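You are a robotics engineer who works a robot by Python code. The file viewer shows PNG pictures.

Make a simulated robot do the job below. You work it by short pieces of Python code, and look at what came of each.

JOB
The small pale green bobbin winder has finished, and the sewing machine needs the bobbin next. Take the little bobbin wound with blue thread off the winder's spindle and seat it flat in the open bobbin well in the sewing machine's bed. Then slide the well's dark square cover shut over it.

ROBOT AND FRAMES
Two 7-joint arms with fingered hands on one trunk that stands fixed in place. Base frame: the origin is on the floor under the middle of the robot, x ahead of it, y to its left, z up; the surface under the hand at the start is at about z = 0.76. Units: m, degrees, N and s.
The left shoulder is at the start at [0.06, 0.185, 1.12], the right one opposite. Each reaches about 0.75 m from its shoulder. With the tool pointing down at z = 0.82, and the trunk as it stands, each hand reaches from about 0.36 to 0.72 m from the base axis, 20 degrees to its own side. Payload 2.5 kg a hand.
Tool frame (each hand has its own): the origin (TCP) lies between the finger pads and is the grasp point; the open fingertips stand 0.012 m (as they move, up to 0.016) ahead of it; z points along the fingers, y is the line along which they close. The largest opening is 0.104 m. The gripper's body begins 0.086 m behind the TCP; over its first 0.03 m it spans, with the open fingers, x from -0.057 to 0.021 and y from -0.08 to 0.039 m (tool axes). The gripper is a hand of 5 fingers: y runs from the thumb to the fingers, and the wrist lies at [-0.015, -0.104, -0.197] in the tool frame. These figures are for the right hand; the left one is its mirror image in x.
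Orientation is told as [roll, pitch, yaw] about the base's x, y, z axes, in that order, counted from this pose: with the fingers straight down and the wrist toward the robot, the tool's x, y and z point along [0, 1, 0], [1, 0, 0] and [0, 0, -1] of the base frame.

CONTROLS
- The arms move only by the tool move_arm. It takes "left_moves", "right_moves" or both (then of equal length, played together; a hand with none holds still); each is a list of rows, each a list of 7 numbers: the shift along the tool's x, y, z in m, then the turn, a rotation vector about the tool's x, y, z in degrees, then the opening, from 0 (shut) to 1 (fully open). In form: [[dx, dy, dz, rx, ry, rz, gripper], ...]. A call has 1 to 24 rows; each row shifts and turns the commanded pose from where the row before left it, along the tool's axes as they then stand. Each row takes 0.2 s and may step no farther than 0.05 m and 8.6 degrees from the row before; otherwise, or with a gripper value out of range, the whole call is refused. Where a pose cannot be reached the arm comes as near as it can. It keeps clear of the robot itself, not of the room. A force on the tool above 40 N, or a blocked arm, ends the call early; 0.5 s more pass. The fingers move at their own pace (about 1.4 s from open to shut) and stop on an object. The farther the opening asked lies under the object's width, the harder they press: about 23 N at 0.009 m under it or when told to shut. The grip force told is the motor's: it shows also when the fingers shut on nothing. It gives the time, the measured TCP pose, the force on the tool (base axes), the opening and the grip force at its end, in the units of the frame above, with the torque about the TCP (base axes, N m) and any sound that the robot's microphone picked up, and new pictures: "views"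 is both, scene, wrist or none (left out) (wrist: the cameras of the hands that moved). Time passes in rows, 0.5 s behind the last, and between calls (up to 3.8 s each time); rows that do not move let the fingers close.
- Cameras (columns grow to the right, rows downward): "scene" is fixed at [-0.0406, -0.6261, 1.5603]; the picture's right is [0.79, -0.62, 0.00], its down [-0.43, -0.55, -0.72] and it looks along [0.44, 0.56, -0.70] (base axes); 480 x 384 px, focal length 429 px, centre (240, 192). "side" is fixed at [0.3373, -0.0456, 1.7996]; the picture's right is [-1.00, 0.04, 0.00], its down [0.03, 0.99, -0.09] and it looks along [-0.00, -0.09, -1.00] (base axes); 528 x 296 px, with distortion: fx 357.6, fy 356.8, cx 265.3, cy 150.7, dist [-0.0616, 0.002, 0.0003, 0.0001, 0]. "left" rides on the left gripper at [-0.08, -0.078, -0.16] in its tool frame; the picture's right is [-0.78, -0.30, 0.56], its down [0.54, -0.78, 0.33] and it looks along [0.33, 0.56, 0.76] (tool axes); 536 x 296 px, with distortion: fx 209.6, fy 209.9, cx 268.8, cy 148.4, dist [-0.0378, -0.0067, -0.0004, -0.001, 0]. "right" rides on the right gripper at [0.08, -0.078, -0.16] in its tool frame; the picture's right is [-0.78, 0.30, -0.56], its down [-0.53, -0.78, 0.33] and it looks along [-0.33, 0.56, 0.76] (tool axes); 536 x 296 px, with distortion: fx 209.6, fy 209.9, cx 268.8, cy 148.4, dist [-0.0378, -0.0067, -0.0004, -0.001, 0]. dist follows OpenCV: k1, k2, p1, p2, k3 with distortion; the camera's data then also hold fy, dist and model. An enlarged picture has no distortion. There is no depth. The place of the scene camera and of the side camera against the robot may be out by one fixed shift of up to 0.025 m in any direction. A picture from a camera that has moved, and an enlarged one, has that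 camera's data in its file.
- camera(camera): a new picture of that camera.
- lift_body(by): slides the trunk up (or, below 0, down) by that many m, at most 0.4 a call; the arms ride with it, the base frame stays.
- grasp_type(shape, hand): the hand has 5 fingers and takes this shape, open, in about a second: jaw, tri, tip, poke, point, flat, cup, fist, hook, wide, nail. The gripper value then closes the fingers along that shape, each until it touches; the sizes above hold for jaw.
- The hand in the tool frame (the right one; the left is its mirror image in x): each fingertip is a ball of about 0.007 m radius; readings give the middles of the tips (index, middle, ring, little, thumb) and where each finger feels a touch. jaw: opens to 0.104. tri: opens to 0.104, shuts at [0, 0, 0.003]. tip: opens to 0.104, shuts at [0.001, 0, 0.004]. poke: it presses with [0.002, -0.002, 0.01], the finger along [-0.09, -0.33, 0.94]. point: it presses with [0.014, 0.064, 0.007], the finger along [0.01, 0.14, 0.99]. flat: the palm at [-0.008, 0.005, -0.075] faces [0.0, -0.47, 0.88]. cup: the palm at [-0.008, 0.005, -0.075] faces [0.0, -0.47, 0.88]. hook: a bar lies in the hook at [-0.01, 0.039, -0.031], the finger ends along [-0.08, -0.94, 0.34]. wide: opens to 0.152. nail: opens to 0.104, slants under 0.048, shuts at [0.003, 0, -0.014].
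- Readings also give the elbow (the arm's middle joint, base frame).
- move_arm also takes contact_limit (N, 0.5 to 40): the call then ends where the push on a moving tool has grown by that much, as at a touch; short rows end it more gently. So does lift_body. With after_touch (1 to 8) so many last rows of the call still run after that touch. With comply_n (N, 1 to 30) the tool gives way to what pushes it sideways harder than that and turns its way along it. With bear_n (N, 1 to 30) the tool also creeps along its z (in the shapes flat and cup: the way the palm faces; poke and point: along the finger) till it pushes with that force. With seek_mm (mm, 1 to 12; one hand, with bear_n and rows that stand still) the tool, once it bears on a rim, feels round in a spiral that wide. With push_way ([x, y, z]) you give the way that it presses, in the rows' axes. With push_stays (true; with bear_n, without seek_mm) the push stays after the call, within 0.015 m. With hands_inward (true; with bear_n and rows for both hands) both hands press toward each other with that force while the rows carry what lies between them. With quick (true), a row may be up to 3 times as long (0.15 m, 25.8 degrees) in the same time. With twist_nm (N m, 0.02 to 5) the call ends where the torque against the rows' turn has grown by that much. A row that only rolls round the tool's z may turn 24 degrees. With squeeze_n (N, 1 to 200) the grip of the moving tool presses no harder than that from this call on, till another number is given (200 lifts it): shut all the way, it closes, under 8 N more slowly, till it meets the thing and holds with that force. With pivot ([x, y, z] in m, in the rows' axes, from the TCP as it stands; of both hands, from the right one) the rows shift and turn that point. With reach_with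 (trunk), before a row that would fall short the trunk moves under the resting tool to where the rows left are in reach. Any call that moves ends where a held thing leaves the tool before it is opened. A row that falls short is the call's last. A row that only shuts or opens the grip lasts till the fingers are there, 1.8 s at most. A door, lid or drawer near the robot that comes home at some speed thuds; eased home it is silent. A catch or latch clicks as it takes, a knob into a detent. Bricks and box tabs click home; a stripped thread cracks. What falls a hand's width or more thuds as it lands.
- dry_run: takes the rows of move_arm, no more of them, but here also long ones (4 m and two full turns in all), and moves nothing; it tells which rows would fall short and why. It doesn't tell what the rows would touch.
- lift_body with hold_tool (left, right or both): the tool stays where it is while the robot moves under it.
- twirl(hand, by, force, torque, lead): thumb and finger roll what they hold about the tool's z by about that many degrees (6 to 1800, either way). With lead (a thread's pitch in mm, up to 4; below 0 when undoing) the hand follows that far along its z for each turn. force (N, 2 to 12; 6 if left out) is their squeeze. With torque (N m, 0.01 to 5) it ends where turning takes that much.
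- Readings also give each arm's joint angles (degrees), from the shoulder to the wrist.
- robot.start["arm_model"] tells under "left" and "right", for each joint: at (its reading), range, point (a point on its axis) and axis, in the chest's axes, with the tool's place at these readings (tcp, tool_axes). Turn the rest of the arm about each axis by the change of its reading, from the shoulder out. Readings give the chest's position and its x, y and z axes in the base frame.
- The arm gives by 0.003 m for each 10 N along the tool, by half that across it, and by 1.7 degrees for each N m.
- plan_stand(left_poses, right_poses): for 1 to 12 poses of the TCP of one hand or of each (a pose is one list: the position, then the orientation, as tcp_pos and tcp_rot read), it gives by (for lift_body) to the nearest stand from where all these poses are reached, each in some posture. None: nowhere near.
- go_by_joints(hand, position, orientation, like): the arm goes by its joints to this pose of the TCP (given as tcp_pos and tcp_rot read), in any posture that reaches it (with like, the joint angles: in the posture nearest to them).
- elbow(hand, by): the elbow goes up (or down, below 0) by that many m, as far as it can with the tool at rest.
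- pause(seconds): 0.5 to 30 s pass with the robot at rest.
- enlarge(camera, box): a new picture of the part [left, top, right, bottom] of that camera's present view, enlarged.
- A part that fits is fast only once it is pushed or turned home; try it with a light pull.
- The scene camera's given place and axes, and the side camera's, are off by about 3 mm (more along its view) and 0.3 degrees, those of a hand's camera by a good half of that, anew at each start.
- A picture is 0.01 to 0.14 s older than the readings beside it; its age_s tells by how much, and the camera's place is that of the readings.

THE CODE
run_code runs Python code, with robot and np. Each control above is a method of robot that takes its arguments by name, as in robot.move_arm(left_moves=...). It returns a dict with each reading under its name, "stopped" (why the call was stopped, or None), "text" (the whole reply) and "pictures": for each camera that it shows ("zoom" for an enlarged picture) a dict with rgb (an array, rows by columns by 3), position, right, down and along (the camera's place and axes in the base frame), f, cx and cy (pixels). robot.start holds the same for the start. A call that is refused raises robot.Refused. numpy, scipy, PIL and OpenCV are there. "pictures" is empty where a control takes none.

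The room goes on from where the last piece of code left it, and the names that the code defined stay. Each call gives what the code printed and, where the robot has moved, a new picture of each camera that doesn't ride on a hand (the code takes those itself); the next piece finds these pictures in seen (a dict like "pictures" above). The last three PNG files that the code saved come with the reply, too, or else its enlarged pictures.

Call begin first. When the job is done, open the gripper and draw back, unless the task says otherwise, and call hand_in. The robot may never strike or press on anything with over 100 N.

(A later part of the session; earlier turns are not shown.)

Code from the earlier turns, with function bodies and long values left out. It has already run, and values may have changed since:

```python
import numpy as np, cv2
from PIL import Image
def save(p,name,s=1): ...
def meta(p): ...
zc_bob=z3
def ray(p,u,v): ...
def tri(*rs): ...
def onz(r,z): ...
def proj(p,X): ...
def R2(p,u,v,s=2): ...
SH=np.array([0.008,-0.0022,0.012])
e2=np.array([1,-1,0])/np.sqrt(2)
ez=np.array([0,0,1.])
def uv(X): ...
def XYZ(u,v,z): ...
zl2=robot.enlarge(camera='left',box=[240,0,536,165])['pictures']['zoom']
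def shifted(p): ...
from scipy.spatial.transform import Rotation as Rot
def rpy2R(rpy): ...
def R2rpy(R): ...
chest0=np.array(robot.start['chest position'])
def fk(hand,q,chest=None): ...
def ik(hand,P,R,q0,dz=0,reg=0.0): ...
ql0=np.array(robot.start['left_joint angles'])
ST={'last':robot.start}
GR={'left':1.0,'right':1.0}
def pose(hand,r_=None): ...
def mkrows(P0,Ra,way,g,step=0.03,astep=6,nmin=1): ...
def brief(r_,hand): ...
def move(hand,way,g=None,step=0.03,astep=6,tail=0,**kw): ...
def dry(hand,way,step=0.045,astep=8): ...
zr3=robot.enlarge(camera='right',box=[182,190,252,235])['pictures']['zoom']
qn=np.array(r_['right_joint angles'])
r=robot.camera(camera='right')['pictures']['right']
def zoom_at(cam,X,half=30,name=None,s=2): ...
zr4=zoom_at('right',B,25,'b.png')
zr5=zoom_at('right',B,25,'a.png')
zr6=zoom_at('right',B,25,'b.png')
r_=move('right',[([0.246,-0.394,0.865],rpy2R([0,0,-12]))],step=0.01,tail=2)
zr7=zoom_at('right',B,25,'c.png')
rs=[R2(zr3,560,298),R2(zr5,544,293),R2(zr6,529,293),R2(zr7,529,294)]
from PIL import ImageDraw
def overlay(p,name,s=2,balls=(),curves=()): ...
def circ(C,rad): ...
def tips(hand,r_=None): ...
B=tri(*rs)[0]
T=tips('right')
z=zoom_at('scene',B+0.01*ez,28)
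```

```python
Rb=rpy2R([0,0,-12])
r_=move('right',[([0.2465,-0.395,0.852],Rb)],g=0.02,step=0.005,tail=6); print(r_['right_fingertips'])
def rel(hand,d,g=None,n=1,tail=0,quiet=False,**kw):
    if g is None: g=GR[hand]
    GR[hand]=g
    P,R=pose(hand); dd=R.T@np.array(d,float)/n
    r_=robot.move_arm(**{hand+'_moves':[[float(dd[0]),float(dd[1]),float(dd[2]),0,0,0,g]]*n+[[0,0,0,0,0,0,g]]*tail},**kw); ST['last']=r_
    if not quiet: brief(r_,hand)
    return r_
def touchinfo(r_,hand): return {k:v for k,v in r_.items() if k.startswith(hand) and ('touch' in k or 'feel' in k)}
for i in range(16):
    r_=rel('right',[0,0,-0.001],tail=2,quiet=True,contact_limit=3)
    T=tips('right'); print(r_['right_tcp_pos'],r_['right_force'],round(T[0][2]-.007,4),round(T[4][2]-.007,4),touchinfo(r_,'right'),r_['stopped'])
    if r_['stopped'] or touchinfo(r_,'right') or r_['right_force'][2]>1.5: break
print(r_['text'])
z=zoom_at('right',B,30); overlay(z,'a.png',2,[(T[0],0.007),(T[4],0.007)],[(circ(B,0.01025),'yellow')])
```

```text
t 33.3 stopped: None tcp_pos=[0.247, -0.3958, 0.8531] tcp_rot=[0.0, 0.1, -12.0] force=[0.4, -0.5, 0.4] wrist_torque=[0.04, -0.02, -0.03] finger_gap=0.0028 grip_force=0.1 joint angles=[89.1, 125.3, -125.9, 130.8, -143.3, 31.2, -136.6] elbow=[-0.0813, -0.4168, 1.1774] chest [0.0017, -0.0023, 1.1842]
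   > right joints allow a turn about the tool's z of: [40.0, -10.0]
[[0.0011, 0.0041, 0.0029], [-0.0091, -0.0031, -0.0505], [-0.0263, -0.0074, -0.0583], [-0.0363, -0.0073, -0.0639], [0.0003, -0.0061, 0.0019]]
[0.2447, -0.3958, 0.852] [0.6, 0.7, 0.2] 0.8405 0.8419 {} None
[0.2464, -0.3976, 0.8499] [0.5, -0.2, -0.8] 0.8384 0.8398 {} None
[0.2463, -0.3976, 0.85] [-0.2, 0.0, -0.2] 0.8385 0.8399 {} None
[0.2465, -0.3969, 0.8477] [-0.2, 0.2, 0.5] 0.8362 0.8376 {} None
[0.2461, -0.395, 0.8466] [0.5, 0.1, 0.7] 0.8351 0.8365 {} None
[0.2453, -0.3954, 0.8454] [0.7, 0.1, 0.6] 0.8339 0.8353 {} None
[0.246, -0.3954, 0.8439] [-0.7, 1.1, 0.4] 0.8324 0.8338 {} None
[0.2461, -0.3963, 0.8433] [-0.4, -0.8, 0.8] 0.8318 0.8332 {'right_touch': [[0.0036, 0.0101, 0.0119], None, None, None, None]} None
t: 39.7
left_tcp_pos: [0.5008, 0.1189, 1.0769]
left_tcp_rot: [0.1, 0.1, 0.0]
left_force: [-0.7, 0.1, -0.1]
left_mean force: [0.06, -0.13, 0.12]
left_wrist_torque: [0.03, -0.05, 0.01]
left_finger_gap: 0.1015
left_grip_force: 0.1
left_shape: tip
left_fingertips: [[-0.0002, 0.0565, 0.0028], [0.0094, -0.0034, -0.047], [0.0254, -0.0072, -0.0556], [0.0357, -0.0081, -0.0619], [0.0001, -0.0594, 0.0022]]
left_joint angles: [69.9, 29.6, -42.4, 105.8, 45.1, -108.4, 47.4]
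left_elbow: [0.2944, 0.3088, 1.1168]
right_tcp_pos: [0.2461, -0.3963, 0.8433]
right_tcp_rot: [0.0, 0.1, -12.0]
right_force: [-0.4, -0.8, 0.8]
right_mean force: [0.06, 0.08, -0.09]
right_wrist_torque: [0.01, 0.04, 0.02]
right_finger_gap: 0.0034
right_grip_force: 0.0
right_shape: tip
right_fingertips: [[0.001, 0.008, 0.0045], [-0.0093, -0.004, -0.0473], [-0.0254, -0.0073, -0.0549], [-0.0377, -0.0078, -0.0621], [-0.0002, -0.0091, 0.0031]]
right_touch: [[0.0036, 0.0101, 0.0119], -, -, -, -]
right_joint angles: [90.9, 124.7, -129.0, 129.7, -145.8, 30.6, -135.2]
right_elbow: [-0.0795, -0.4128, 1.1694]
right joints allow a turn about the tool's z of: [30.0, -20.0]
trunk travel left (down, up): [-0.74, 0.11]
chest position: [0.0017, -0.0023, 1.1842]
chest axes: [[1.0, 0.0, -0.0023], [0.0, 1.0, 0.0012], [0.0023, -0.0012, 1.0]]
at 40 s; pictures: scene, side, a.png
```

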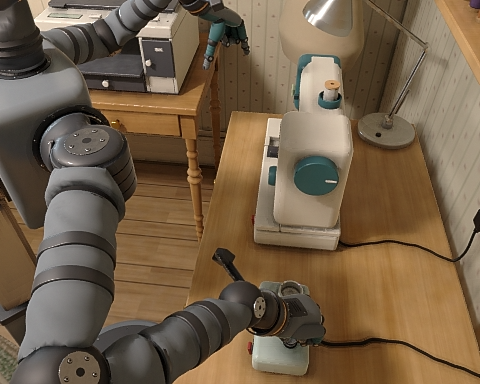

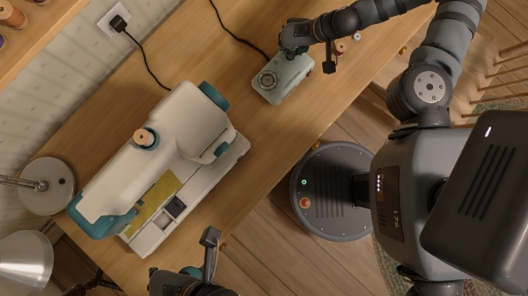

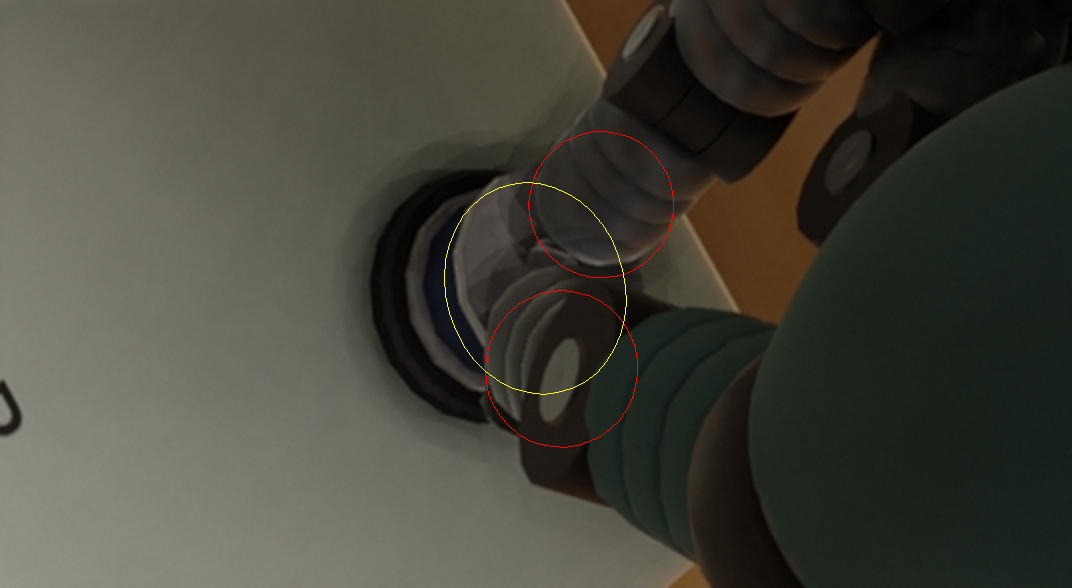

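```python
B=np.array([0.2467,-0.3956,0.832])
r_=rel('right',[0,0,0.02],n=3)
way=[([0.50,0.22,1.05],rpy2R([0,-10,0])),([0.55,0.21,0.93],rpy2R([0,-35,0]))]
dry('left',way)
r_=move('left',way,step=0.025,tail=2)
l=robot.camera(camera='left')['pictures']['left']; save(l,'a.png',2)
zl3=zoom_at('left',XYZ(0.46,0.43,0.92),70,'b.png')
```

```text
t 40.7 stopped: None tcp_pos=[0.2443, -0.3937, 0.8635] tcp_rot=[0.0, 0.1, -12.0] force=[0.6, 0.9, 1.6] wrist_torque=[0.01, 0.01, -0.01] finger_gap=0.0034 grip_force=0.1 joint angles=[86.0, 126.1, -121.8, 132.5, -140.7, 31.6, -137.4] elbow=[-0.0893, -0.412, 1.1849] chest [0.0016, -0.0022, 1.1842]
   > right joints allow a turn about the tool's z of: [340.0, -10.0]
7 every row is in reach
left fingertips at the last pose, as now bent (base frame): [[0.597, 0.21, 0.96], [0.519, 0.219, 0.966], [0.512, 0.235, 0.971], [0.507, 0.246, 0.976], [0.502, 0.21, 0.894]]
t 43.3 stopped: None tcp_pos=[0.5474, 0.2119, 0.9326] tcp_rot=[-0.4, -35.2, 0.1] force=[0.0, 0.0, -0.1] wrist_torque=[0.02, -0.01, 0.02] finger_gap=0.1015 grip_force=0.1 joint angles=[21.1, 48.7, -36.2, 111.7, -6.4, -46.3, 62.3] elbow=[0.1409, 0.38, 1.0146] chest [0.0021, -0.002, 1.1835]
   > left joints allow a turn about the tool's z of: [40.0, -210.0]
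at 43 s; pictures: scene, side, a.png, b.png
```

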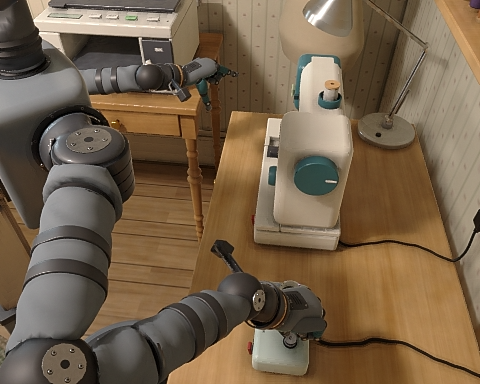

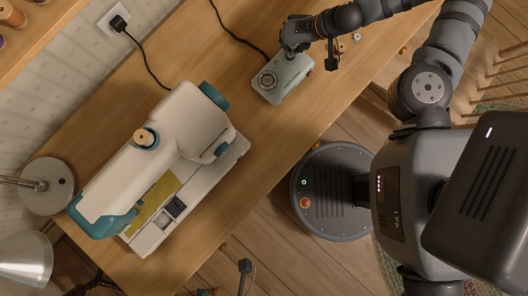

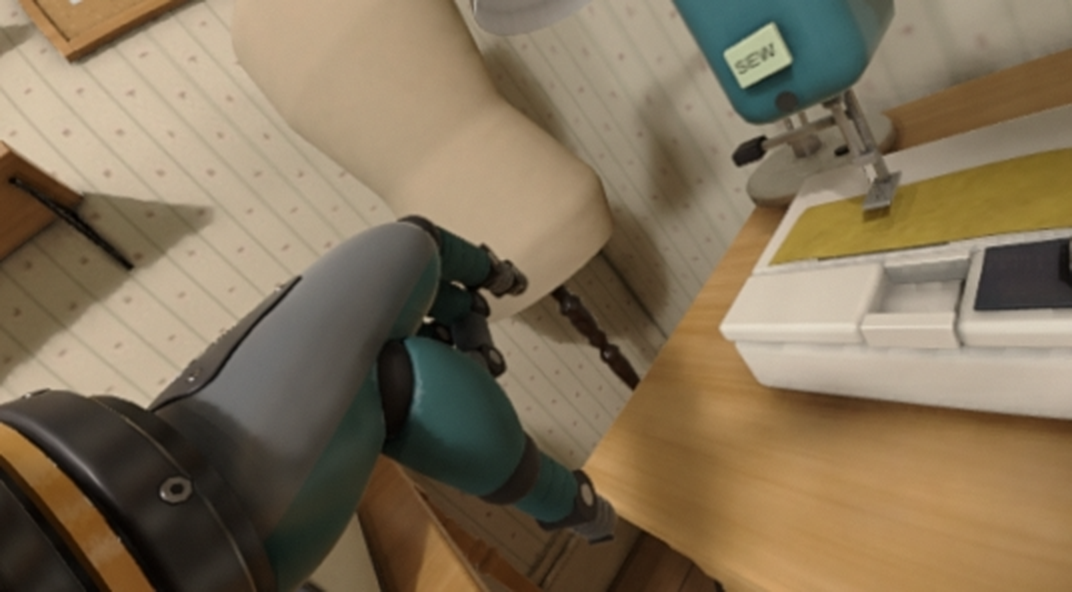

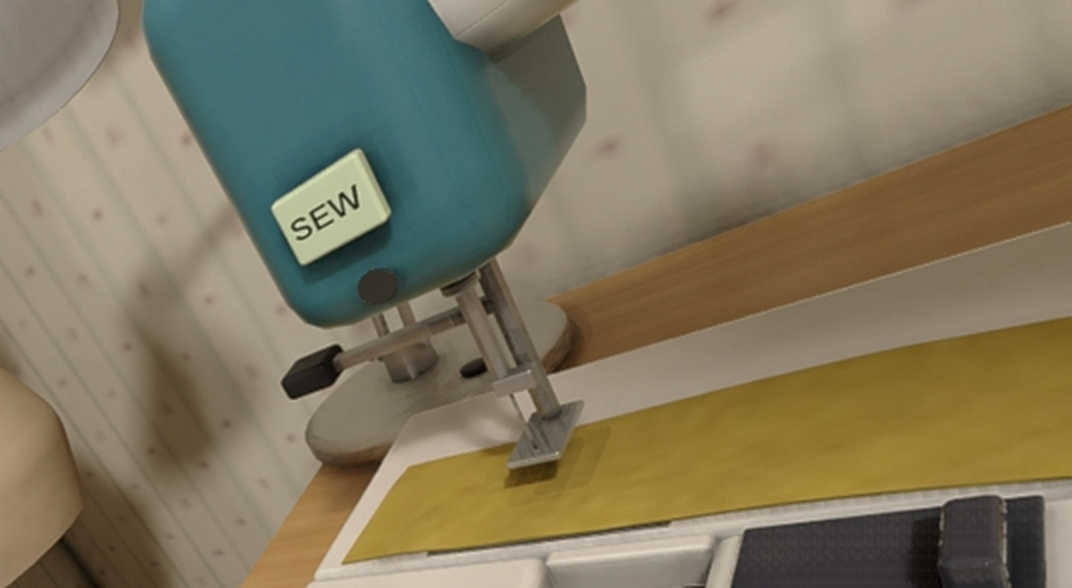

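```python
for n,a,b in [('SEW text',(176,319),(325,213)),('dot',(208,342),(378,286)),('SEW TL',(143,300),(272,207)),('SEW TR',(194,297),(358,151)),('SEW BR',(213,330),(390,216)),('foot FL',(281,397),(510,466)),('foot BR',(319,350),(583,402)),('needle clamp',(284,366),(515,382))]:
    x,e=tri(R2(zl2,*a),R2(zl3,*b)); print(n,uv(x),e)
def onv(r,v):
    o,d=r; return o+d*(v-o@e2)/(d@e2)
for pnt in [(330,327),(420,293),(505,250),(530,205),(490,60),(455,40)]:
    print(pnt,[uv(onv(R2(zl3,*pnt),v)) for v in (0.436,0.45)])
zl4=zoom_at('left',XYZ(0.44,0.3945,0.835),35,'a.png')
```

```text
SEW text [0.4941 0.4251 0.9712] [0.001, 0.001]
dot [0.494  0.4328 0.9403] [0.0011, 0.0011]
SEW TL [0.5096 0.4298 0.9809] [0.0009, 0.0009]
SEW TR [0.4806 0.4287 0.9811] [0.001, 0.001]
SEW BR [0.4792 0.4256 0.9605] [0.0011, 0.0011]
foot FL [0.4914 0.4528 0.8486] [0.001, 0.001]
foot BR [0.4762 0.4861 0.849 ] [0.0012, 0.0012]
needle clamp [0.4799 0.4554 0.8806] [0.0007, 0.0007]
(330, 327) [array([0.5141, 0.436 , 0.9327]), array([0.522, 0.45 , 0.928])]
(420, 293) [array([0.4845, 0.436 , 0.9309]), array([0.4908, 0.45  , 0.9261])]
(505, 250) [array([0.4606, 0.436 , 0.9325]), array([0.4655, 0.45  , 0.9279])]
(530, 205) [array([0.4517, 0.436 , 0.9416]), array([0.4562, 0.45  , 0.9374])]
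(490, 60) [array([0.4482, 0.436 , 0.9808]), array([0.4525, 0.45  , 0.9788])]
(455, 40) [array([0.453 , 0.436 , 0.9899]), array([0.4575, 0.45  , 0.9885])]
at 43 s; pictures: a.png
```

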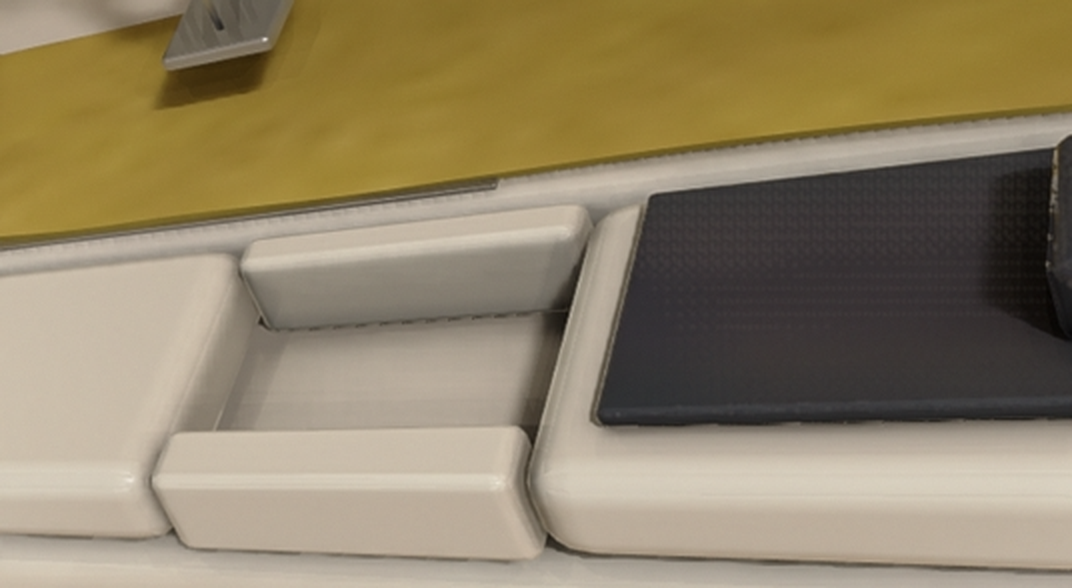

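```python
OB={'head':([0.452,0.433,0.927],[0.53,0.54,1.07]),'SEW':([0.478,0.424,0.959],[0.511,0.44,0.983]),'slider':([0.412,0.428,0.992],[0.426,0.445,1.006]),
'arm':([0.25,0.44,0.99],[0.46,0.54,1.07]),'needle':([0.47,0.45,0.84],[0.495,0.49,0.93]),'pillar':([0.13,0.405,0.83],[0.275,0.55,1.07]),'knob':([0.185,0.385,0.925],[0.24,0.41,0.98])}
def seg(a,b,ra,rb,n=5): return [(np.array(a)+(np.array(b)-np.array(a))*t,ra+(rb-ra)*t) for t in np.linspace(0,1,n)]
wr=np.array([-0.015,-0.104,-0.197]); ax=np.array([0,0.6075,0.794])
HS=[]
HS+=seg((0,0.022,0.004),(0.004,0.038,-0.042),0.007,0.01)+seg((0.004,0.038,-0.042),(0.008,0.030,-0.088),0.01,0.012)
for x0,x1,y in [(-0.011,-0.012,0.032),(-0.028,-0.03,0.030),(-0.044,-0.046,0.026)]:
    HS+=seg((x0,y,-0.042),(x1,y-0.002,-0.09),0.01,0.012)
for x in (-0.042,-0.025,-0.01,0.006):
    HS+=seg((x,0.022,-0.095),(x,-0.04,-0.135),0.017,0.022)
HS+=seg(wr,wr+ax*0.085,0.05,0.047)
HS+=seg((0,-0.022,0.003),(0.005,-0.045,-0.05),0.007,0.012)+seg((0.005,-0.045,-0.05),(0.005,-0.035,-0.1),0.014,0.018)
HS+=[(np.array([0.08,-0.078,-0.16])+np.array([0.33,-0.56,-0.76])*0.012,0.028)]
def clear(hand,P,R,q=None,dz=0):
    m=np.array([1 if hand=='right' else -1,1,1])
    S_=[(P+R@(c*m),rad) for c,rad in HS]
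    if q is not None:
        pts=fk(hand,q,chest0+np.array([0,0,dz]))[2]
        S_+=seg(pts[1],pts[3],0.055,0.055,8)+seg(pts[3],pts[5],0.055,0.048,8)
    C=np.array([uv(c) for c,_ in S_]); rr=np.array([x for _,x in S_]); out={}
    for k,(lo,hi) in OB.items():
        d=np.linalg.norm(np.maximum(np.maximum(np.array(lo)-C,C-np.array(hi)),0),axis=1)-rr; out[k]=d.min()
    k=min(out,key=out.get); return k,round(out[k],4)
def Rt(yaw,roll,pitch): return Rot.from_euler('z',yaw,degrees=True).as_matrix()@rpy2R([roll,pitch,0])
W=XYZ(0.457,0.3945,0.835)
for yaw in [-10,-5,0,5,10]:
  for roll in [0,-10,-15,-20,-25]:
    for pitch in [-4]:
        R=Rt(yaw,roll,pitch)
        q,e=ik('right',W,R,np.array([90,0,-88,53,-122,71,-122.]),-0.1)
        print(yaw,roll,pitch,clear('right',W,R,q,-0.1),clear('right',W+0.018*ez,R),round(e,1),np.round(q))
```

```text
-10 0 -4 ('head', np.float64(-0.004)) ('head', np.float64(-0.0049)) 0.0 [  93.   -2.  -94.   55. -125.   74. -106.]
-10 -10 -4 ('head', np.float64(-0.0032)) ('head', np.float64(-0.0032)) 0.0 [  93.  -13.  -96.   40. -125.   78. -115.]
-10 -15 -4 ('head', np.float64(-0.0004)) ('head', np.float64(-0.002)) 0.0 [  91.  -20.  -93.   29. -129.   80. -122.]
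-10 -20 -4 ('head', np.float64(0.0029)) ('head', np.float64(0.0)) 9.1 [  90.  -21.  -90.   28. -135.   83. -124.]
-10 -25 -4 ('head', np.float64(0.0074)) ('head', np.float64(0.0019)) 20.2 [  89.  -21.  -90.   30. -138.   86. -125.]
-5 0 -4 ('head', np.float64(-0.0072)) ('head', np.float64(-0.0081)) 0.0 [  92.   -0.  -93.   58. -125.   71. -110.]
-5 -10 -4 ('head', np.float64(-0.005)) ('head', np.float64(-0.005)) 0.0 [  92.   -9.  -94.   46. -126.   77. -118.]
-5 -15 -4 ('head', np.float64(-0.0016)) ('head', np.float64(-0.004)) 0.0 [  92.  -14.  -94.   38. -128.   79. -122.]
-5 -20 -4 ('head', np.float64(0.0028)) ('head', np.float64(-0.0006)) 0.4 [  90.  -21.  -90.   27. -134.   80. -129.]
-5 -25 -4 ('head', np.float64(0.0078)) ('head', np.float64(0.0018)) 10.7 [  89.  -21.  -90.   29. -138.   83. -129.]
0 0 -4 ('head', np.float64(-0.0098)) ('head', np.float64(-0.0101)) 0.0 [  92.    2.  -92.   60. -124.   69. -115.]
0 -10 -4 ('head', np.float64(-0.0064)) ('head', np.float64(-0.0066)) 0.0 [  92.   -6.  -93.   51. -127.   75. -121.]
0 -15 -4 ('head', np.float64(-0.0022)) ('head', np.float64(-0.0051)) 0.0 [  92.  -10.  -94.   45. -128.   77. -124.]
0 -20 -4 ('head', np.float64(0.0028)) ('head', np.float64(-0.0008)) 0.0 [  91.  -16.  -93.   37. -131.   79. -128.]
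0 -25 -4 ('head', np.float64(0.0083)) ('head', np.float64(0.0019)) 1.3 [  89.  -21.  -90.   29. -137.   80. -133.]
5 0 -4 ('head', np.float64(-0.0104)) ('head', np.float64(-0.0104)) 0.0 [  91.    4.  -90.   61. -124.   66. -120.]
5 -10 -4 ('head', np.float64(-0.0072)) ('head', np.float64(-0.0099)) 0.0 [  92.   -3.  -93.   54. -126.   72. -124.]
5 -15 -4 ('head', np.float64(-0.0024)) ('head', np.float64(-0.0054)) 0.0 [  92.   -7.  -94.   50. -128.   75. -126.]
5 -20 -4 ('head', np.float64(0.0031)) ('head', np.float64(-0.0008)) 0.0 [  91.  -11.  -94.   45. -130.   77. -129.]
5 -25 -4 ('head', np.float64(0.0089)) ('head', np.float64(0.0022)) 0.0 [  90.  -16.  -93.   38. -134.   79. -133.]
10 0 -4 ('pillar', np.float64(-0.0144)) ('head', np.float64(-0.0105)) 0.0 [  90.    6.  -89.   62. -123.   64. -126.]
10 -10 -4 ('head', np.float64(-0.0077)) ('head', np.float64(-0.0108)) 0.0 [  93.   -1.  -94.   57. -124.   69. -127.]
10 -15 -4 ('head', np.float64(-0.0023)) ('head', np.float64(-0.0054)) 0.0 [  93.   -4.  -95.   54. -126.   71. -129.]
10 -20 -4 ('head', np.float64(0.0035)) ('head', np.float64(-0.0007)) 0.0 [  92.   -8.  -96.   50. -128.   74. -131.]
10 -25 -4 ('head', np.float64(0.0094)) ('head', np.float64(0.0026)) 0.0 [  92.  -12.  -96.   46. -131.   77. -133.]
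at 43 s; pictures: none, as the robot has not moved
```

```python
for yaw in [0,5,10]:
  for roll in [-25,-30,-35]:
    for pitch in [-4,-8,-12]:
        R=Rt(yaw,roll,pitch)
        q,e=ik('right',W,R,np.array([90,0,-88,53,-122,71,-122.]),-0.1)
        print('R',yaw,roll,pitch,clear('right',W,R,q,-0.1)[1],clear('right',W+0.018*ez,R)[1],round(e,1),np.round(q))
for yaw in [-10,0]:
  for roll in [0,-10,-15,-20]:
    for pitch in [-4]:
        R=Rt(yaw,roll,pitch)
        q,e=ik('left',W,R,ql0,-0.05)
        print('L',yaw,roll,pitch,clear('left',W,R,q,-0.05),clear('left',W+0.018*ez,R),round(e,1),np.round(q))
```

```text
R 0 -25 -4 0.0083 0.0019 1.3 [  89.  -21.  -90.   29. -137.   80. -133.]
R 0 -25 -8 0.0112 0.0048 0.0 [  91.  -18.  -98.   37. -134.   80. -125.]
R 0 -25 -12 0.0146 0.0081 0.0 [  91.  -16. -100.   44. -137.   81. -119.]
R 0 -30 -4 0.0122 0.0056 10.9 [  88.  -21.  -90.   31. -141.   83. -134.]
R 0 -30 -8 0.0154 0.0088 5.0 [  87.  -21.  -90.   33. -146.   84. -130.]
R 0 -30 -12 0.019 0.0105 0.0 [  88.  -21.  -97.   35. -142.   83. -124.]
R 0 -35 -4 0.0166 0.0094 20.6 [  87.  -21.  -90.   33. -145.   86. -135.]
R 0 -35 -8 0.02 0.011 15.3 [  86.  -21.  -90.   35. -149.   87. -131.]
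R 0 -35 -12 0.0224 0.0132 10.6 [  84.  -21.  -90.   36. -154.   87. -128.]
R 5 -25 -4 0.0089 0.0022 0.0 [  90.  -16.  -93.   38. -134.   79. -133.]
R 5 -25 -8 0.0114 0.0048 0.0 [  91.  -13.  -98.   46. -134.   79. -125.]
R 5 -25 -12 0.0144 0.0078 0.0 [  92.  -11. -102.   52. -136.   79. -119.]
R 5 -30 -4 0.013 0.0062 0.9 [  88.  -21.  -90.   31. -141.   80. -137.]
R 5 -30 -8 0.0159 0.0089 0.0 [  90.  -18.  -97.   39. -138.   81. -129.]
R 5 -30 -12 0.0192 0.0104 0.0 [  91.  -16. -102.   46. -138.   81. -122.]
R 5 -35 -4 0.0178 0.0099 9.9 [  87.  -21.  -90.   33. -145.   83. -138.]
R 5 -35 -8 0.0206 0.0114 3.9 [  86.  -21.  -90.   35. -149.   84. -134.]
R 5 -35 -12 0.0227 0.0133 0.0 [  88.  -21. -100.   38. -143.   82. -127.]
R 10 -25 -4 0.0094 0.0026 0.0 [  92.  -12.  -96.   46. -131.   77. -133.]
R 10 -25 -8 0.0116 0.005 0.0 [  93.   -9.  -99.   53. -133.   76. -126.]
R 10 -25 -12 0.0142 0.0076 0.0 [  94.   -8. -103.   58. -135.   76. -119.]
R 10 -30 -4 0.0139 0.007 0.0 [  90.  -16.  -96.   41. -135.   78. -136.]
R 10 -30 -8 0.0165 0.0091 0.0 [  91.  -13. -100.   48. -136.   78. -129.]
R 10 -30 -12 0.0194 0.0104 0.0 [  93.  -11. -104.   53. -137.   78. -122.]
R 10 -35 -4 0.0191 0.0106 0.0 [  87.  -20.  -91.   34. -143.   80. -141.]
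R 10 -35 -8 0.0212 0.0119 0.0 [  90.  -17. -100.   42. -139.   80. -132.]
R 10 -35 -12 0.0231 0.0136 0.0 [  91.  -16. -104.   48. -140.   80. -125.]
L -10 0 -4 ('head', np.float64(0.0026)) ('head', np.float64(0.0012)) 0.0 [ 66.  17. -58.  74.  36. -71.  37.]
L -10 -10 -4 ('head', np.float64(0.0114)) ('head', np.float64(0.0078)) 0.0 [ 63.  21. -55.  74.  44. -65.  36.]
L -10 -15 -4 ('head', np.float64(0.0158)) ('head', np.float64(0.011)) 0.0 [ 61.  22. -52.  73.  48. -63.  33.]
L -10 -20 -4 ('head', np.float64(0.0202)) ('head', np.float64(0.0144)) 0.0 [ 59.  22. -48.  72.  52. -60.  31.]
L 0 0 -4 ('head', np.float64(0.0042)) ('head', np.float64(0.0033)) 0.0 [ 62.  12. -53.  74.  25. -79.  45.]
L 0 -10 -4 ('head', np.float64(0.015)) ('SEW', np.float64(0.0111)) 0.0 [ 62.  19. -55.  76.  35. -70.  49.]
L 0 -15 -4 ('head', np.float64(0.0204)) ('head', np.float64(0.0156)) 0.0 [ 61.  21. -54.  77.  39. -66.  49.]
L 0 -20 -4 ('head', np.float64(0.0254)) ('head', np.float64(0.0196)) 0.0 [ 59.  22. -51.  78.  41. -63.  48.]
at 43 s; pictures: none, as the robot has not moved
```

```python
qn=np.array(ST['last']['right_joint angles'])
for dz in [0.064,0.12,0.17]:
  for yaw in [-10,5,20,35]:
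    out=[]
    for zz in [0.831,0.87]:
        q,e=ik('right',np.array([0.2467,-0.3956,zz]),Rt(yaw,-28,-5),qn,dz); out.append((round(e,1),np.round(q).astype(int).tolist()))
    print(dz,yaw,out)
Rw=Rt(5,-28,-5); print(R2rpy(Rw))
Wr=XYZ(0.457,0.3945,0.8415)
for dz in [0.0,-0.05,-0.1,-0.15]:
    q,e=ik('right',Wr,Rw,np.array([90,0,-88,53,-122,71,-122.]),dz); print(dz,round(e,1),np.round(q),clear('right',Wr,Rw,q,dz))
print(robot.plan_stand(right_poses=[list(Wr)+list(R2rpy(Rw))])['text'])
sc=shifted(robot.camera(camera='scene')['pictures']['scene'])
for px in [(196,112),(90,107),(222,33),(232,112),(170,380)]: print(px,onz(ray(sc,*px),0.76),uv(onz(ray(sc,*px),0.76)))
```

```text
0.064 -10 [(np.float64(49.3), [125, 145, -145, 136, -162, 57, -166]), (np.float64(34.4), [125, 145, -141, 142, -162, 64, -165])]
0.064 5 [(np.float64(27.3), [114, 142, -144, 134, -162, 39, -170]), (np.float64(11.4), [112, 144, -139, 141, -162, 45, -170])]
0.064 20 [(np.float64(16.4), [100, 133, -141, 129, -162, 21, -170]), (np.float64(0.5), [95, 136, -134, 137, -162, 23, -170])]
0.064 35 [(np.float64(14.6), [84, 123, -133, 123, -162, 2, -170]), (np.float64(0.0), [77, 128, -124, 129, -162, 3, -170])]
0.12 -10 [(np.float64(76.0), [119, 145, -145, 129, -162, 45, -165]), (np.float64(55.9), [123, 145, -145, 133, -162, 53, -166])]
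0.12 5 [(np.float64(59.2), [110, 141, -145, 128, -162, 29, -170]), (np.float64(34.4), [113, 142, -145, 131, -162, 36, -170])]
0.12 20 [(np.float64(44.8), [101, 130, -145, 122, -162, 14, -170]), (np.float64(22.8), [103, 131, -144, 126, -162, 19, -170])]
0.12 35 [(np.float64(34.7), [94, 118, -145, 113, -162, -1, -170]), (np.float64(20.7), [88, 121, -137, 120, -162, 1, -170])]
0.17 -10 [(np.float64(93.0), [72, 49, -145, 110, -162, 82, -67]), (np.float64(82.8), [118, 145, -145, 128, -162, 43, -165])]
0.17 5 [(np.float64(97.8), [108, 138, -145, 123, -159, 24, -170]), (np.float64(67.4), [110, 141, -145, 127, -162, 28, -170])]
0.17 20 [(np.float64(84.7), [98, 125, -145, 117, -162, 10, -166]), (np.float64(53.2), [101, 130, -145, 121, -162, 13, -170])]
0.17 35 [(np.float64(70.8), [92, 115, -145, 110, -162, -3, -170]), (np.float64(41.3), [94, 117, -145, 113, -162, -2, -170])]
[-28.  -5.   5.]
0.0 3.2 [  75.  -21.  -90.   28. -151.   72. -131.] ('head', np.float64(0.0097))
-0.05 0.0 [  84.  -19.  -96.   33. -139.   76. -131.] ('head', np.float64(0.0097))
-0.1 0.0 [  90.  -18.  -93.   36. -137.   80. -134.] ('head', np.float64(0.0097))
-0.15 0.0 [  96.  -19.  -90.   34. -133.   83. -139.] ('head', np.float64(0.0097))
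by: None
(196, 112) [0.5683 0.3947 0.76  ] [0.6809 0.1227 0.76  ]
(90, 107) [0.309  0.6352 0.76  ] [ 0.6677 -0.2307  0.76  ]
(222, 33) [0.9879 0.8215 0.76  ] [1.2794 0.1177 0.76  ]
(232, 112) [0.6605 0.3224 0.76  ] [0.695  0.2391 0.76  ]
(170, 380) [ 0.0487 -0.2939  0.76  ] [-0.1734  0.2423  0.76  ]
at 43 s; pictures: scene, side
```

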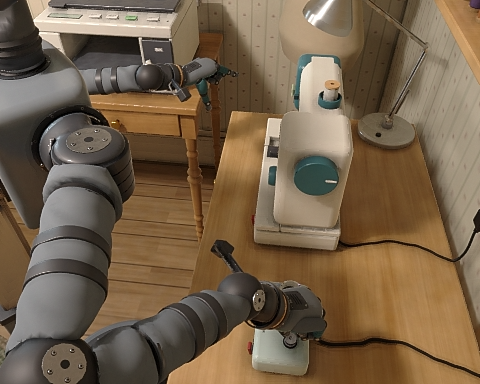

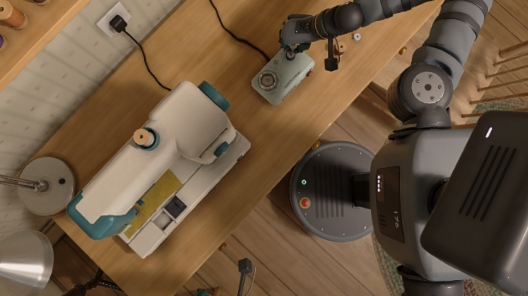

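```python
for yaw in [0,8,16]:
    for pitch in [-4,-9]:
        print('R yaw',yaw,'pitch',pitch,[(roll,robot.plan_stand(right_poses=[list(Wr)+[roll,pitch,yaw]])['text']) for roll in [0,-10,-18,-24,-28]])
for yaw in [0,-8]:
    print('L yaw',yaw,[(roll,robot.plan_stand(left_poses=[list(Wr)+[roll,-3,yaw]])['text']) for roll in [0,-10,-15,-20]])
for yaw in [0,-30,-50,-70]:
    print('L at winder',yaw,[(roll,robot.plan_stand(left_poses=[[0.2467,-0.3956,0.832,roll,-3,yaw]])['text']) for roll in [0,-15,-30]])
```

```text
R yaw 0 pitch -4 [(0, 'by: -0.1'), (-10, 'by: -0.1'), (-18, 'by: None'), (-24, 'by: None'), (-28, 'by: None')]
R yaw 0 pitch -9 [(0, 'by: -0.1'), (-10, 'by: -0.1'), (-18, 'by: -0.1'), (-24, 'by: None'), (-28, 'by: None')]
R yaw 8 pitch -4 [(0, 'by: -0.1'), (-10, 'by: -0.1'), (-18, 'by: -0.1'), (-24, 'by: None'), (-28, 'by: None')]
R yaw 8 pitch -9 [(0, 'by: -0.1'), (-10, 'by: -0.1'), (-18, 'by: -0.1'), (-24, 'by: -0.2'), (-28, 'by: -0.2')]
R yaw 16 pitch -4 [(0, 'by: -0.1'), (-10, 'by: -0.1'), (-18, 'by: -0.1'), (-24, 'by: -0.1'), (-28, 'by: -0.1')]
R yaw 16 pitch -9 [(0, 'by: -0.1'), (-10, 'by: -0.1'), (-18, 'by: -0.1'), (-24, 'by: -0.2'), (-28, 'by: -0.2')]
L yaw 0 [(0, 'by: -0.1'), (-10, 'by: -0.1'), (-15, 'by: -0.1'), (-20, 'by: -0.1')]
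L yaw -8 [(0, 'by: -0.1'), (-10, 'by: -0.1'), (-15, 'by: -0.1'), (-20, 'by: -0.1')]
L at winder 0 [(0, 'by: None'), (-15, 'by: None'), (-30, 'by: None')]
L at winder -30 [(0, 'by: None'), (-15, 'by: None'), (-30, 'by: None')]
L at winder -50 [(0, 'by: None'), (-15, 'by: None'), (-30, 'by: None')]
L at winder -70 [(0, 'by: None'), (-15, 'by: None'), (-30, 'by: None')]
at 43 s; pictures: scene, side
```

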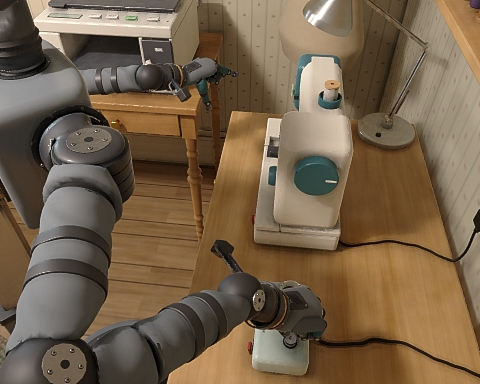

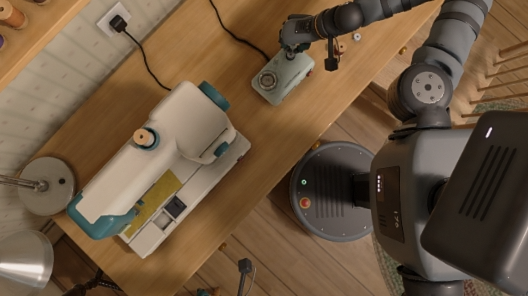

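```python
OB['base']=([0.10,0.358,0.70],[0.57,0.56,0.836]); OB['switch']=([0.14,0.345,0.76],[0.20,0.37,0.83])
for u in [0.28,0.33,0.38]:
    X=XYZ(u,0.288,0.772)
    print(u,X,[(yaw,robot.plan_stand(right_poses=[list(X)+[0,-2,yaw]])['text'],clear('right',X,Rt(yaw,0,-2))) for yaw in [0,15,30]],[(yaw,robot.plan_stand(left_poses=[list(X)+[-12,-2,yaw]])['text'],clear('left',X,Rt(yaw,-12,-2))) for yaw in [0,-20]])
Rb=Rt(-12,0,-2)
r_=move('right',[([B[0],B[1],0.852],Rb)],g=0.32,step=0.005,tail=6)
r_=move('right',[([B[0],B[1],0.840],Rb)],step=0.003,tail=2,contact_limit=3); print(r_['right_fingertips'])
T=tips('right')
z=zoom_at('right',B,36); overlay(z,'a.png',2,[(T[0],0.007),(T[4],0.007)],[(circ(B,0.01025),'yellow')])
```

```text
0.28 [ 0.4016 -0.0057  0.772 ] [(0, 'by: 0.0', ('base', np.float64(0.0113))), (15, 'by: 0.0', ('base', np.float64(0.0089))), (30, 'by: 0.0', ('base', np.float64(0.0099)))] [(0, 'by: 0.0', ('base', np.float64(0.0376))), (-20, 'by: 0.0', ('base', np.float64(0.0289)))]
0.33 [0.437  0.0297 0.772 ] [(0, 'by: 0.0', ('base', np.float64(0.0113))), (15, 'by: 0.0', ('base', np.float64(0.0089))), (30, 'by: 0.0', ('base', np.float64(0.0099)))] [(0, 'by: 0.0', ('base', np.float64(0.0376))), (-20, 'by: 0.0', ('base', np.float64(0.0289)))]
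0.38 [0.4723 0.0651 0.772 ] [(0, 'by: -0.1', ('base', np.float64(0.0113))), (15, 'by: -0.1', ('base', np.float64(0.0089))), (30, 'by: -0.1', ('base', np.float64(0.0099)))] [(0, 'by: 0.0', ('base', np.float64(0.0376))), (-20, 'by: 0.0', ('base', np.float64(0.0289)))]
t 45.2 stopped: None tcp_pos=[0.2476, -0.3979, 0.8526] tcp_rot=[0.0, -1.9, -12.1] force=[-1.1, -0.7, -0.2] wrist_torque=[0.02, 0.0, -0.01] finger_gap=0.0344 grip_force=0.0 joint angles=[90.6, 126.6, -127.7, 130.6, -146.2, 29.4, -135.6] elbow=[-0.087, -0.4123, 1.171] chest [0.0022, -0.002, 1.1835]
   > right joints allow a turn about the tool's z of: [30.0, -20.0]
t 46.8 stopped: None tcp_pos=[0.2478, -0.3959, 0.8392] tcp_rot=[0.0, -1.9, -12.0] force=[0.9, 0.0, -0.2] wrist_torque=[0.03, -0.01, 0.01] finger_gap=0.0344 grip_force=0.0 joint angles=[93.6, 126.3, -132.2, 129.4, -149.7, 29.0, -134.1] elbow=[-0.0863, -0.4085, 1.1601] chest [0.0022, -0.002, 1.1835]
   > right joints allow a turn about the tool's z of: [30.0, -20.0]
[[0.0006, 0.024, 0.0044], [-0.0093, -0.004, -0.0473], [-0.0254, -0.0073, -0.0549], [-0.0377, -0.0078, -0.0621], [0.0, -0.0255, 0.0038]]
at 47 s; pictures: scene, side, a.png
```

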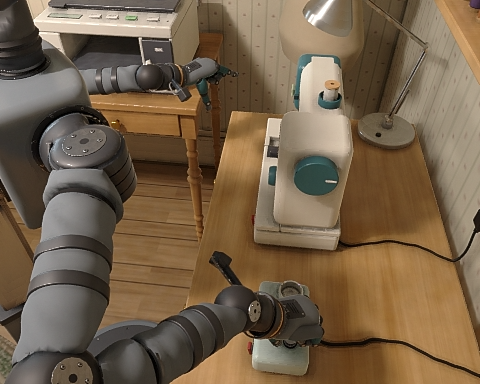

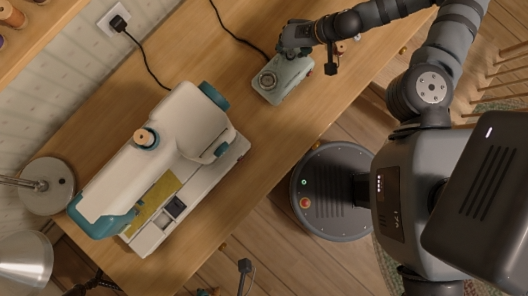

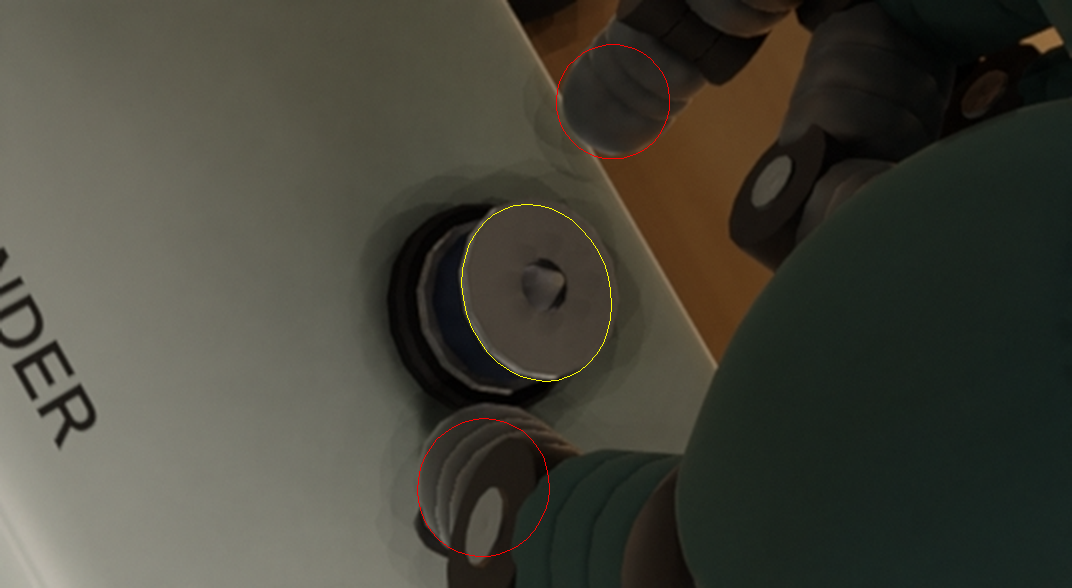

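```python
B=np.array([0.2469,-0.3959,0.832])
r_=move('right',[([B[0],B[1],0.8313],Rb)],step=0.003,tail=3,contact_limit=3); print(r_['right_fingertips'])
T=tips('right'); print(T[0],T[4])
z=zoom_at('right',B,36); overlay(z,'a.png',2,[(T[0],0.007),(T[4],0.007)],[(circ(B,0.01025),'yellow')])
```

```text
t 48.2 stopped: None tcp_pos=[0.2459, -0.3948, 0.8315] tcp_rot=[0.1, -1.9, -12.1] force=[-0.1, 0.2, 0.2] wrist_torque=[0.0, 0.01, -0.03] finger_gap=0.0344 grip_force=0.1 joint angles=[95.2, 126.3, -134.8, 128.2, -151.6, 28.3, -133.5] elbow=[-0.0854, -0.4118, 1.1569] chest [0.0022, -0.002, 1.1835]
   > right joints allow a turn about the tool's z of: [20.0, -20.0]
[[0.0006, 0.024, 0.0044], [-0.0093, -0.004, -0.0473], [-0.0254, -0.0073, -0.0549], [-0.0377, -0.0078, -0.0621], [0.0, -0.0255, 0.0038]]
[ 0.2696 -0.3993  0.8279] [ 0.2211 -0.3895  0.8269]
at 48 s; pictures: scene, side, a.png
```

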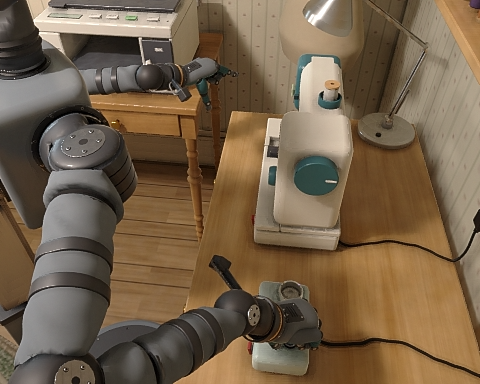

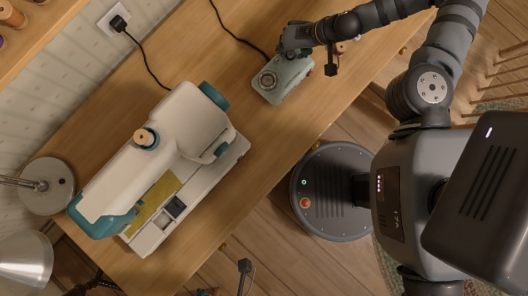

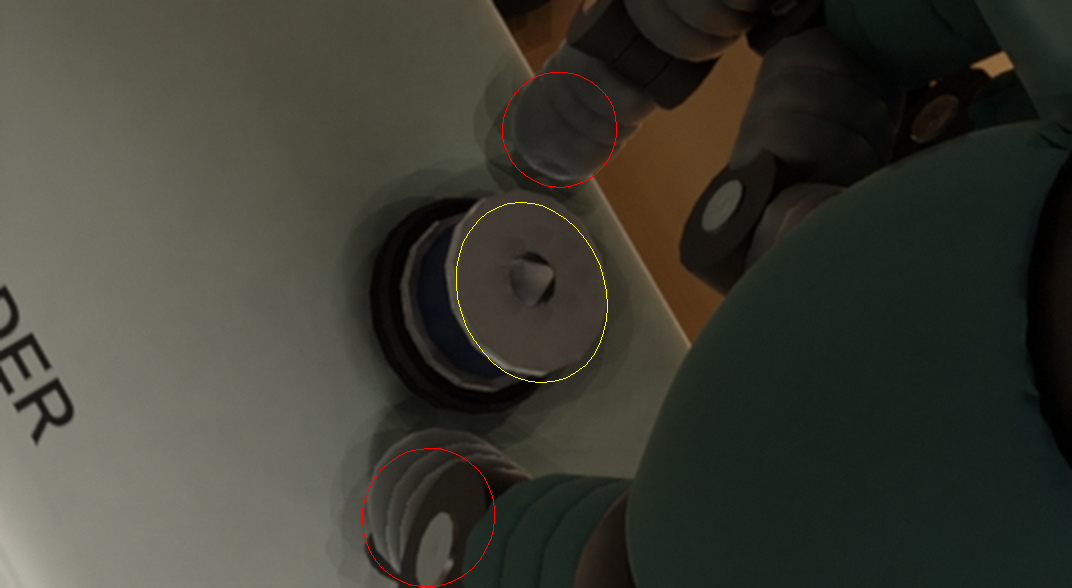

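```python
bc=onz(R2(z,529,282),0.832); ti=onz(R2(z,566,125),T[0][2]); tt=onz(R2(z,435,500),T[4][2])
print(bc,ti,tt,(ti+tt)/2, bc-(ti+tt)/2)
d=bc-(ti+tt)/2; d[2]=0
if np.linalg.norm(d)<0.003:
    r_=rel('right',d,tail=2)
    r_=move('right',[],g=0.0,tail=8,squeeze_n=6); print(r_['right_fingertips'],r_.get('right_mean force'))
    T=tips('right')
    z=zoom_at('right',B,36); overlay(z,'a.png',2,[(T[0],0.007),(T[4],0.007)],[(circ(B,0.01025),'yellow')])
```

```text
[ 0.2477 -0.3951  0.832 ] [ 0.2705 -0.4001  0.8279] [ 0.2229 -0.3899  0.8269] [ 0.2467 -0.395   0.8274] [ 0.001  -0.0001  0.0046]
t 48.9 stopped: None tcp_pos=[0.246, -0.3948, 0.8315] tcp_rot=[0.0, -2.1, -12.0] force=[0.8, -0.5, 0.2] wrist_torque=[0.02, -0.01, 0.02] finger_gap=0.0344 grip_force=0.1 joint angles=[95.2, 126.2, -134.8, 128.2, -151.6, 28.3, -133.5] elbow=[-0.0854, -0.4118, 1.1569] chest [0.0022, -0.002, 1.1835]
   > right joints allow a turn about the tool's z of: [20.0, -20.0]
t 51.7 stopped: None tcp_pos=[0.2472, -0.3948, 0.8315] tcp_rot=[0.0, -2.1, -12.1] force=[2.1, -0.9, 0.1] wrist_torque=[-0.03, 0.01, 0.04] finger_gap=0.0176 grip_force=6.0 joint angles=[95.4, 126.2, -134.9, 128.1, -151.7, 28.3, -133.4] elbow=[-0.0875, -0.414, 1.1539] chest [0.0026, -0.002, 1.1835]
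   > right_touch: [[-0.0002, 0.0114, 0.0045], -, -, -, [0.001, -0.0098, 0.0029]]
   > right joints allow a turn about the tool's z of: [20.0, -20.0]
[[0.0009, 0.0146, 0.0044], [-0.0076, -0.0028, -0.0578], [-0.0251, -0.0051, -0.0652], [-0.0371, -0.0059, -0.0705], [-0.0004, -0.016, 0.0018]] [0.96, -0.38, 0.13]
at 52 s; pictures: scene, side, a.png
```

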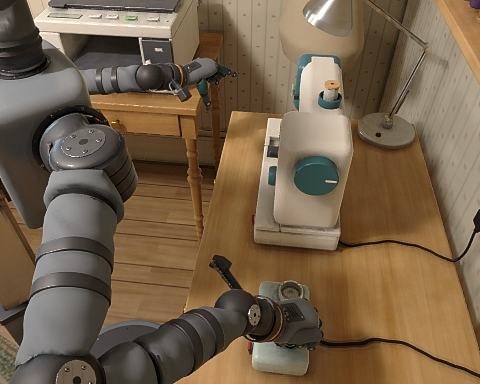

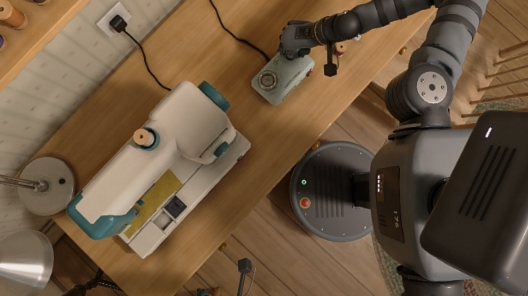

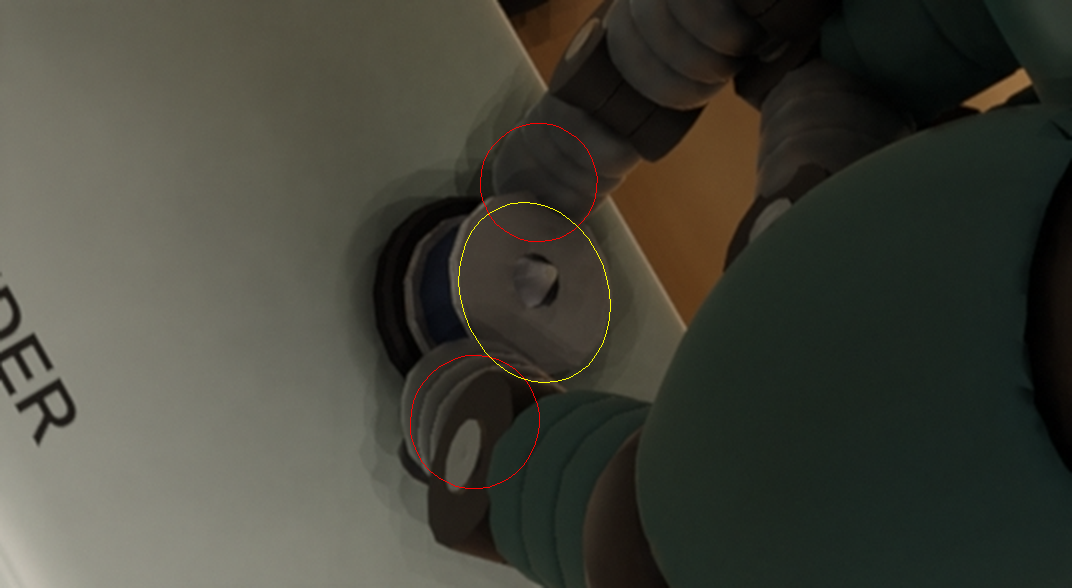

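```python
zgrip=pose('right')[0][2]
r_=rel('right',[0,0,0.006],n=4,tail=2,contact_limit=6); print(r_.get('right_mean force'))
z=zoom_at('right',B+0.004*ez,36,'a.png')
if not r_['stopped']:
    r_=rel('right',[0,0,0.02],n=8,tail=2,contact_limit=6); print(r_.get('right_mean force'))
    z=zoom_at('right',B+0.02*ez,40,'b.png')
    z=zoom_at('scene',B+0.01*ez,28,'c.png')
```

```text
t 53.1 stopped: None tcp_pos=[0.2465, -0.3947, 0.8379] tcp_rot=[0.2, -1.9, -12.2] force=[-0.2, -0.7, -0.1] wrist_torque=[0.02, 0.02, -0.02] finger_gap=0.0176 grip_force=6.0 joint angles=[94.0, 126.1, -132.9, 129.0, -150.4, 28.8, -133.6] elbow=[-0.0839, -0.4107, 1.1575] chest [0.0022, -0.0022, 1.1835]
   > right_touch: [[-0.0006, 0.0103, 0.0036], -, -, -, [-0.0005, -0.0094, 0.0026]]
   > right joints allow a turn about the tool's z of: [20.0, -20.0]
[-0.16, -0.72, -0.42]
t 55.6 stopped: None tcp_pos=[0.2475, -0.3959, 0.8578] tcp_rot=[0.2, -1.9, -12.2] force=[0.6, -0.3, 0.7] wrist_torque=[-0.02, 0.0, 0.0] finger_gap=0.0176 grip_force=6.4 joint angles=[91.3, 127.2, -128.2, 131.0, -146.0, 29.8, -136.4] elbow=[-0.0878, -0.4083, 1.1743] chest [0.0021, -0.0014, 1.19]
   > right_touch: [[0.0003, 0.0099, 0.0037], -, -, -, [0.001, -0.01, 0.0027]]
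   > right joints allow a turn about the tool's z of: [30.0, -20.0]
[-0.17, 0.11, -0.14]
at 56 s; pictures: scene, side, a.png, b.png, c.png
```

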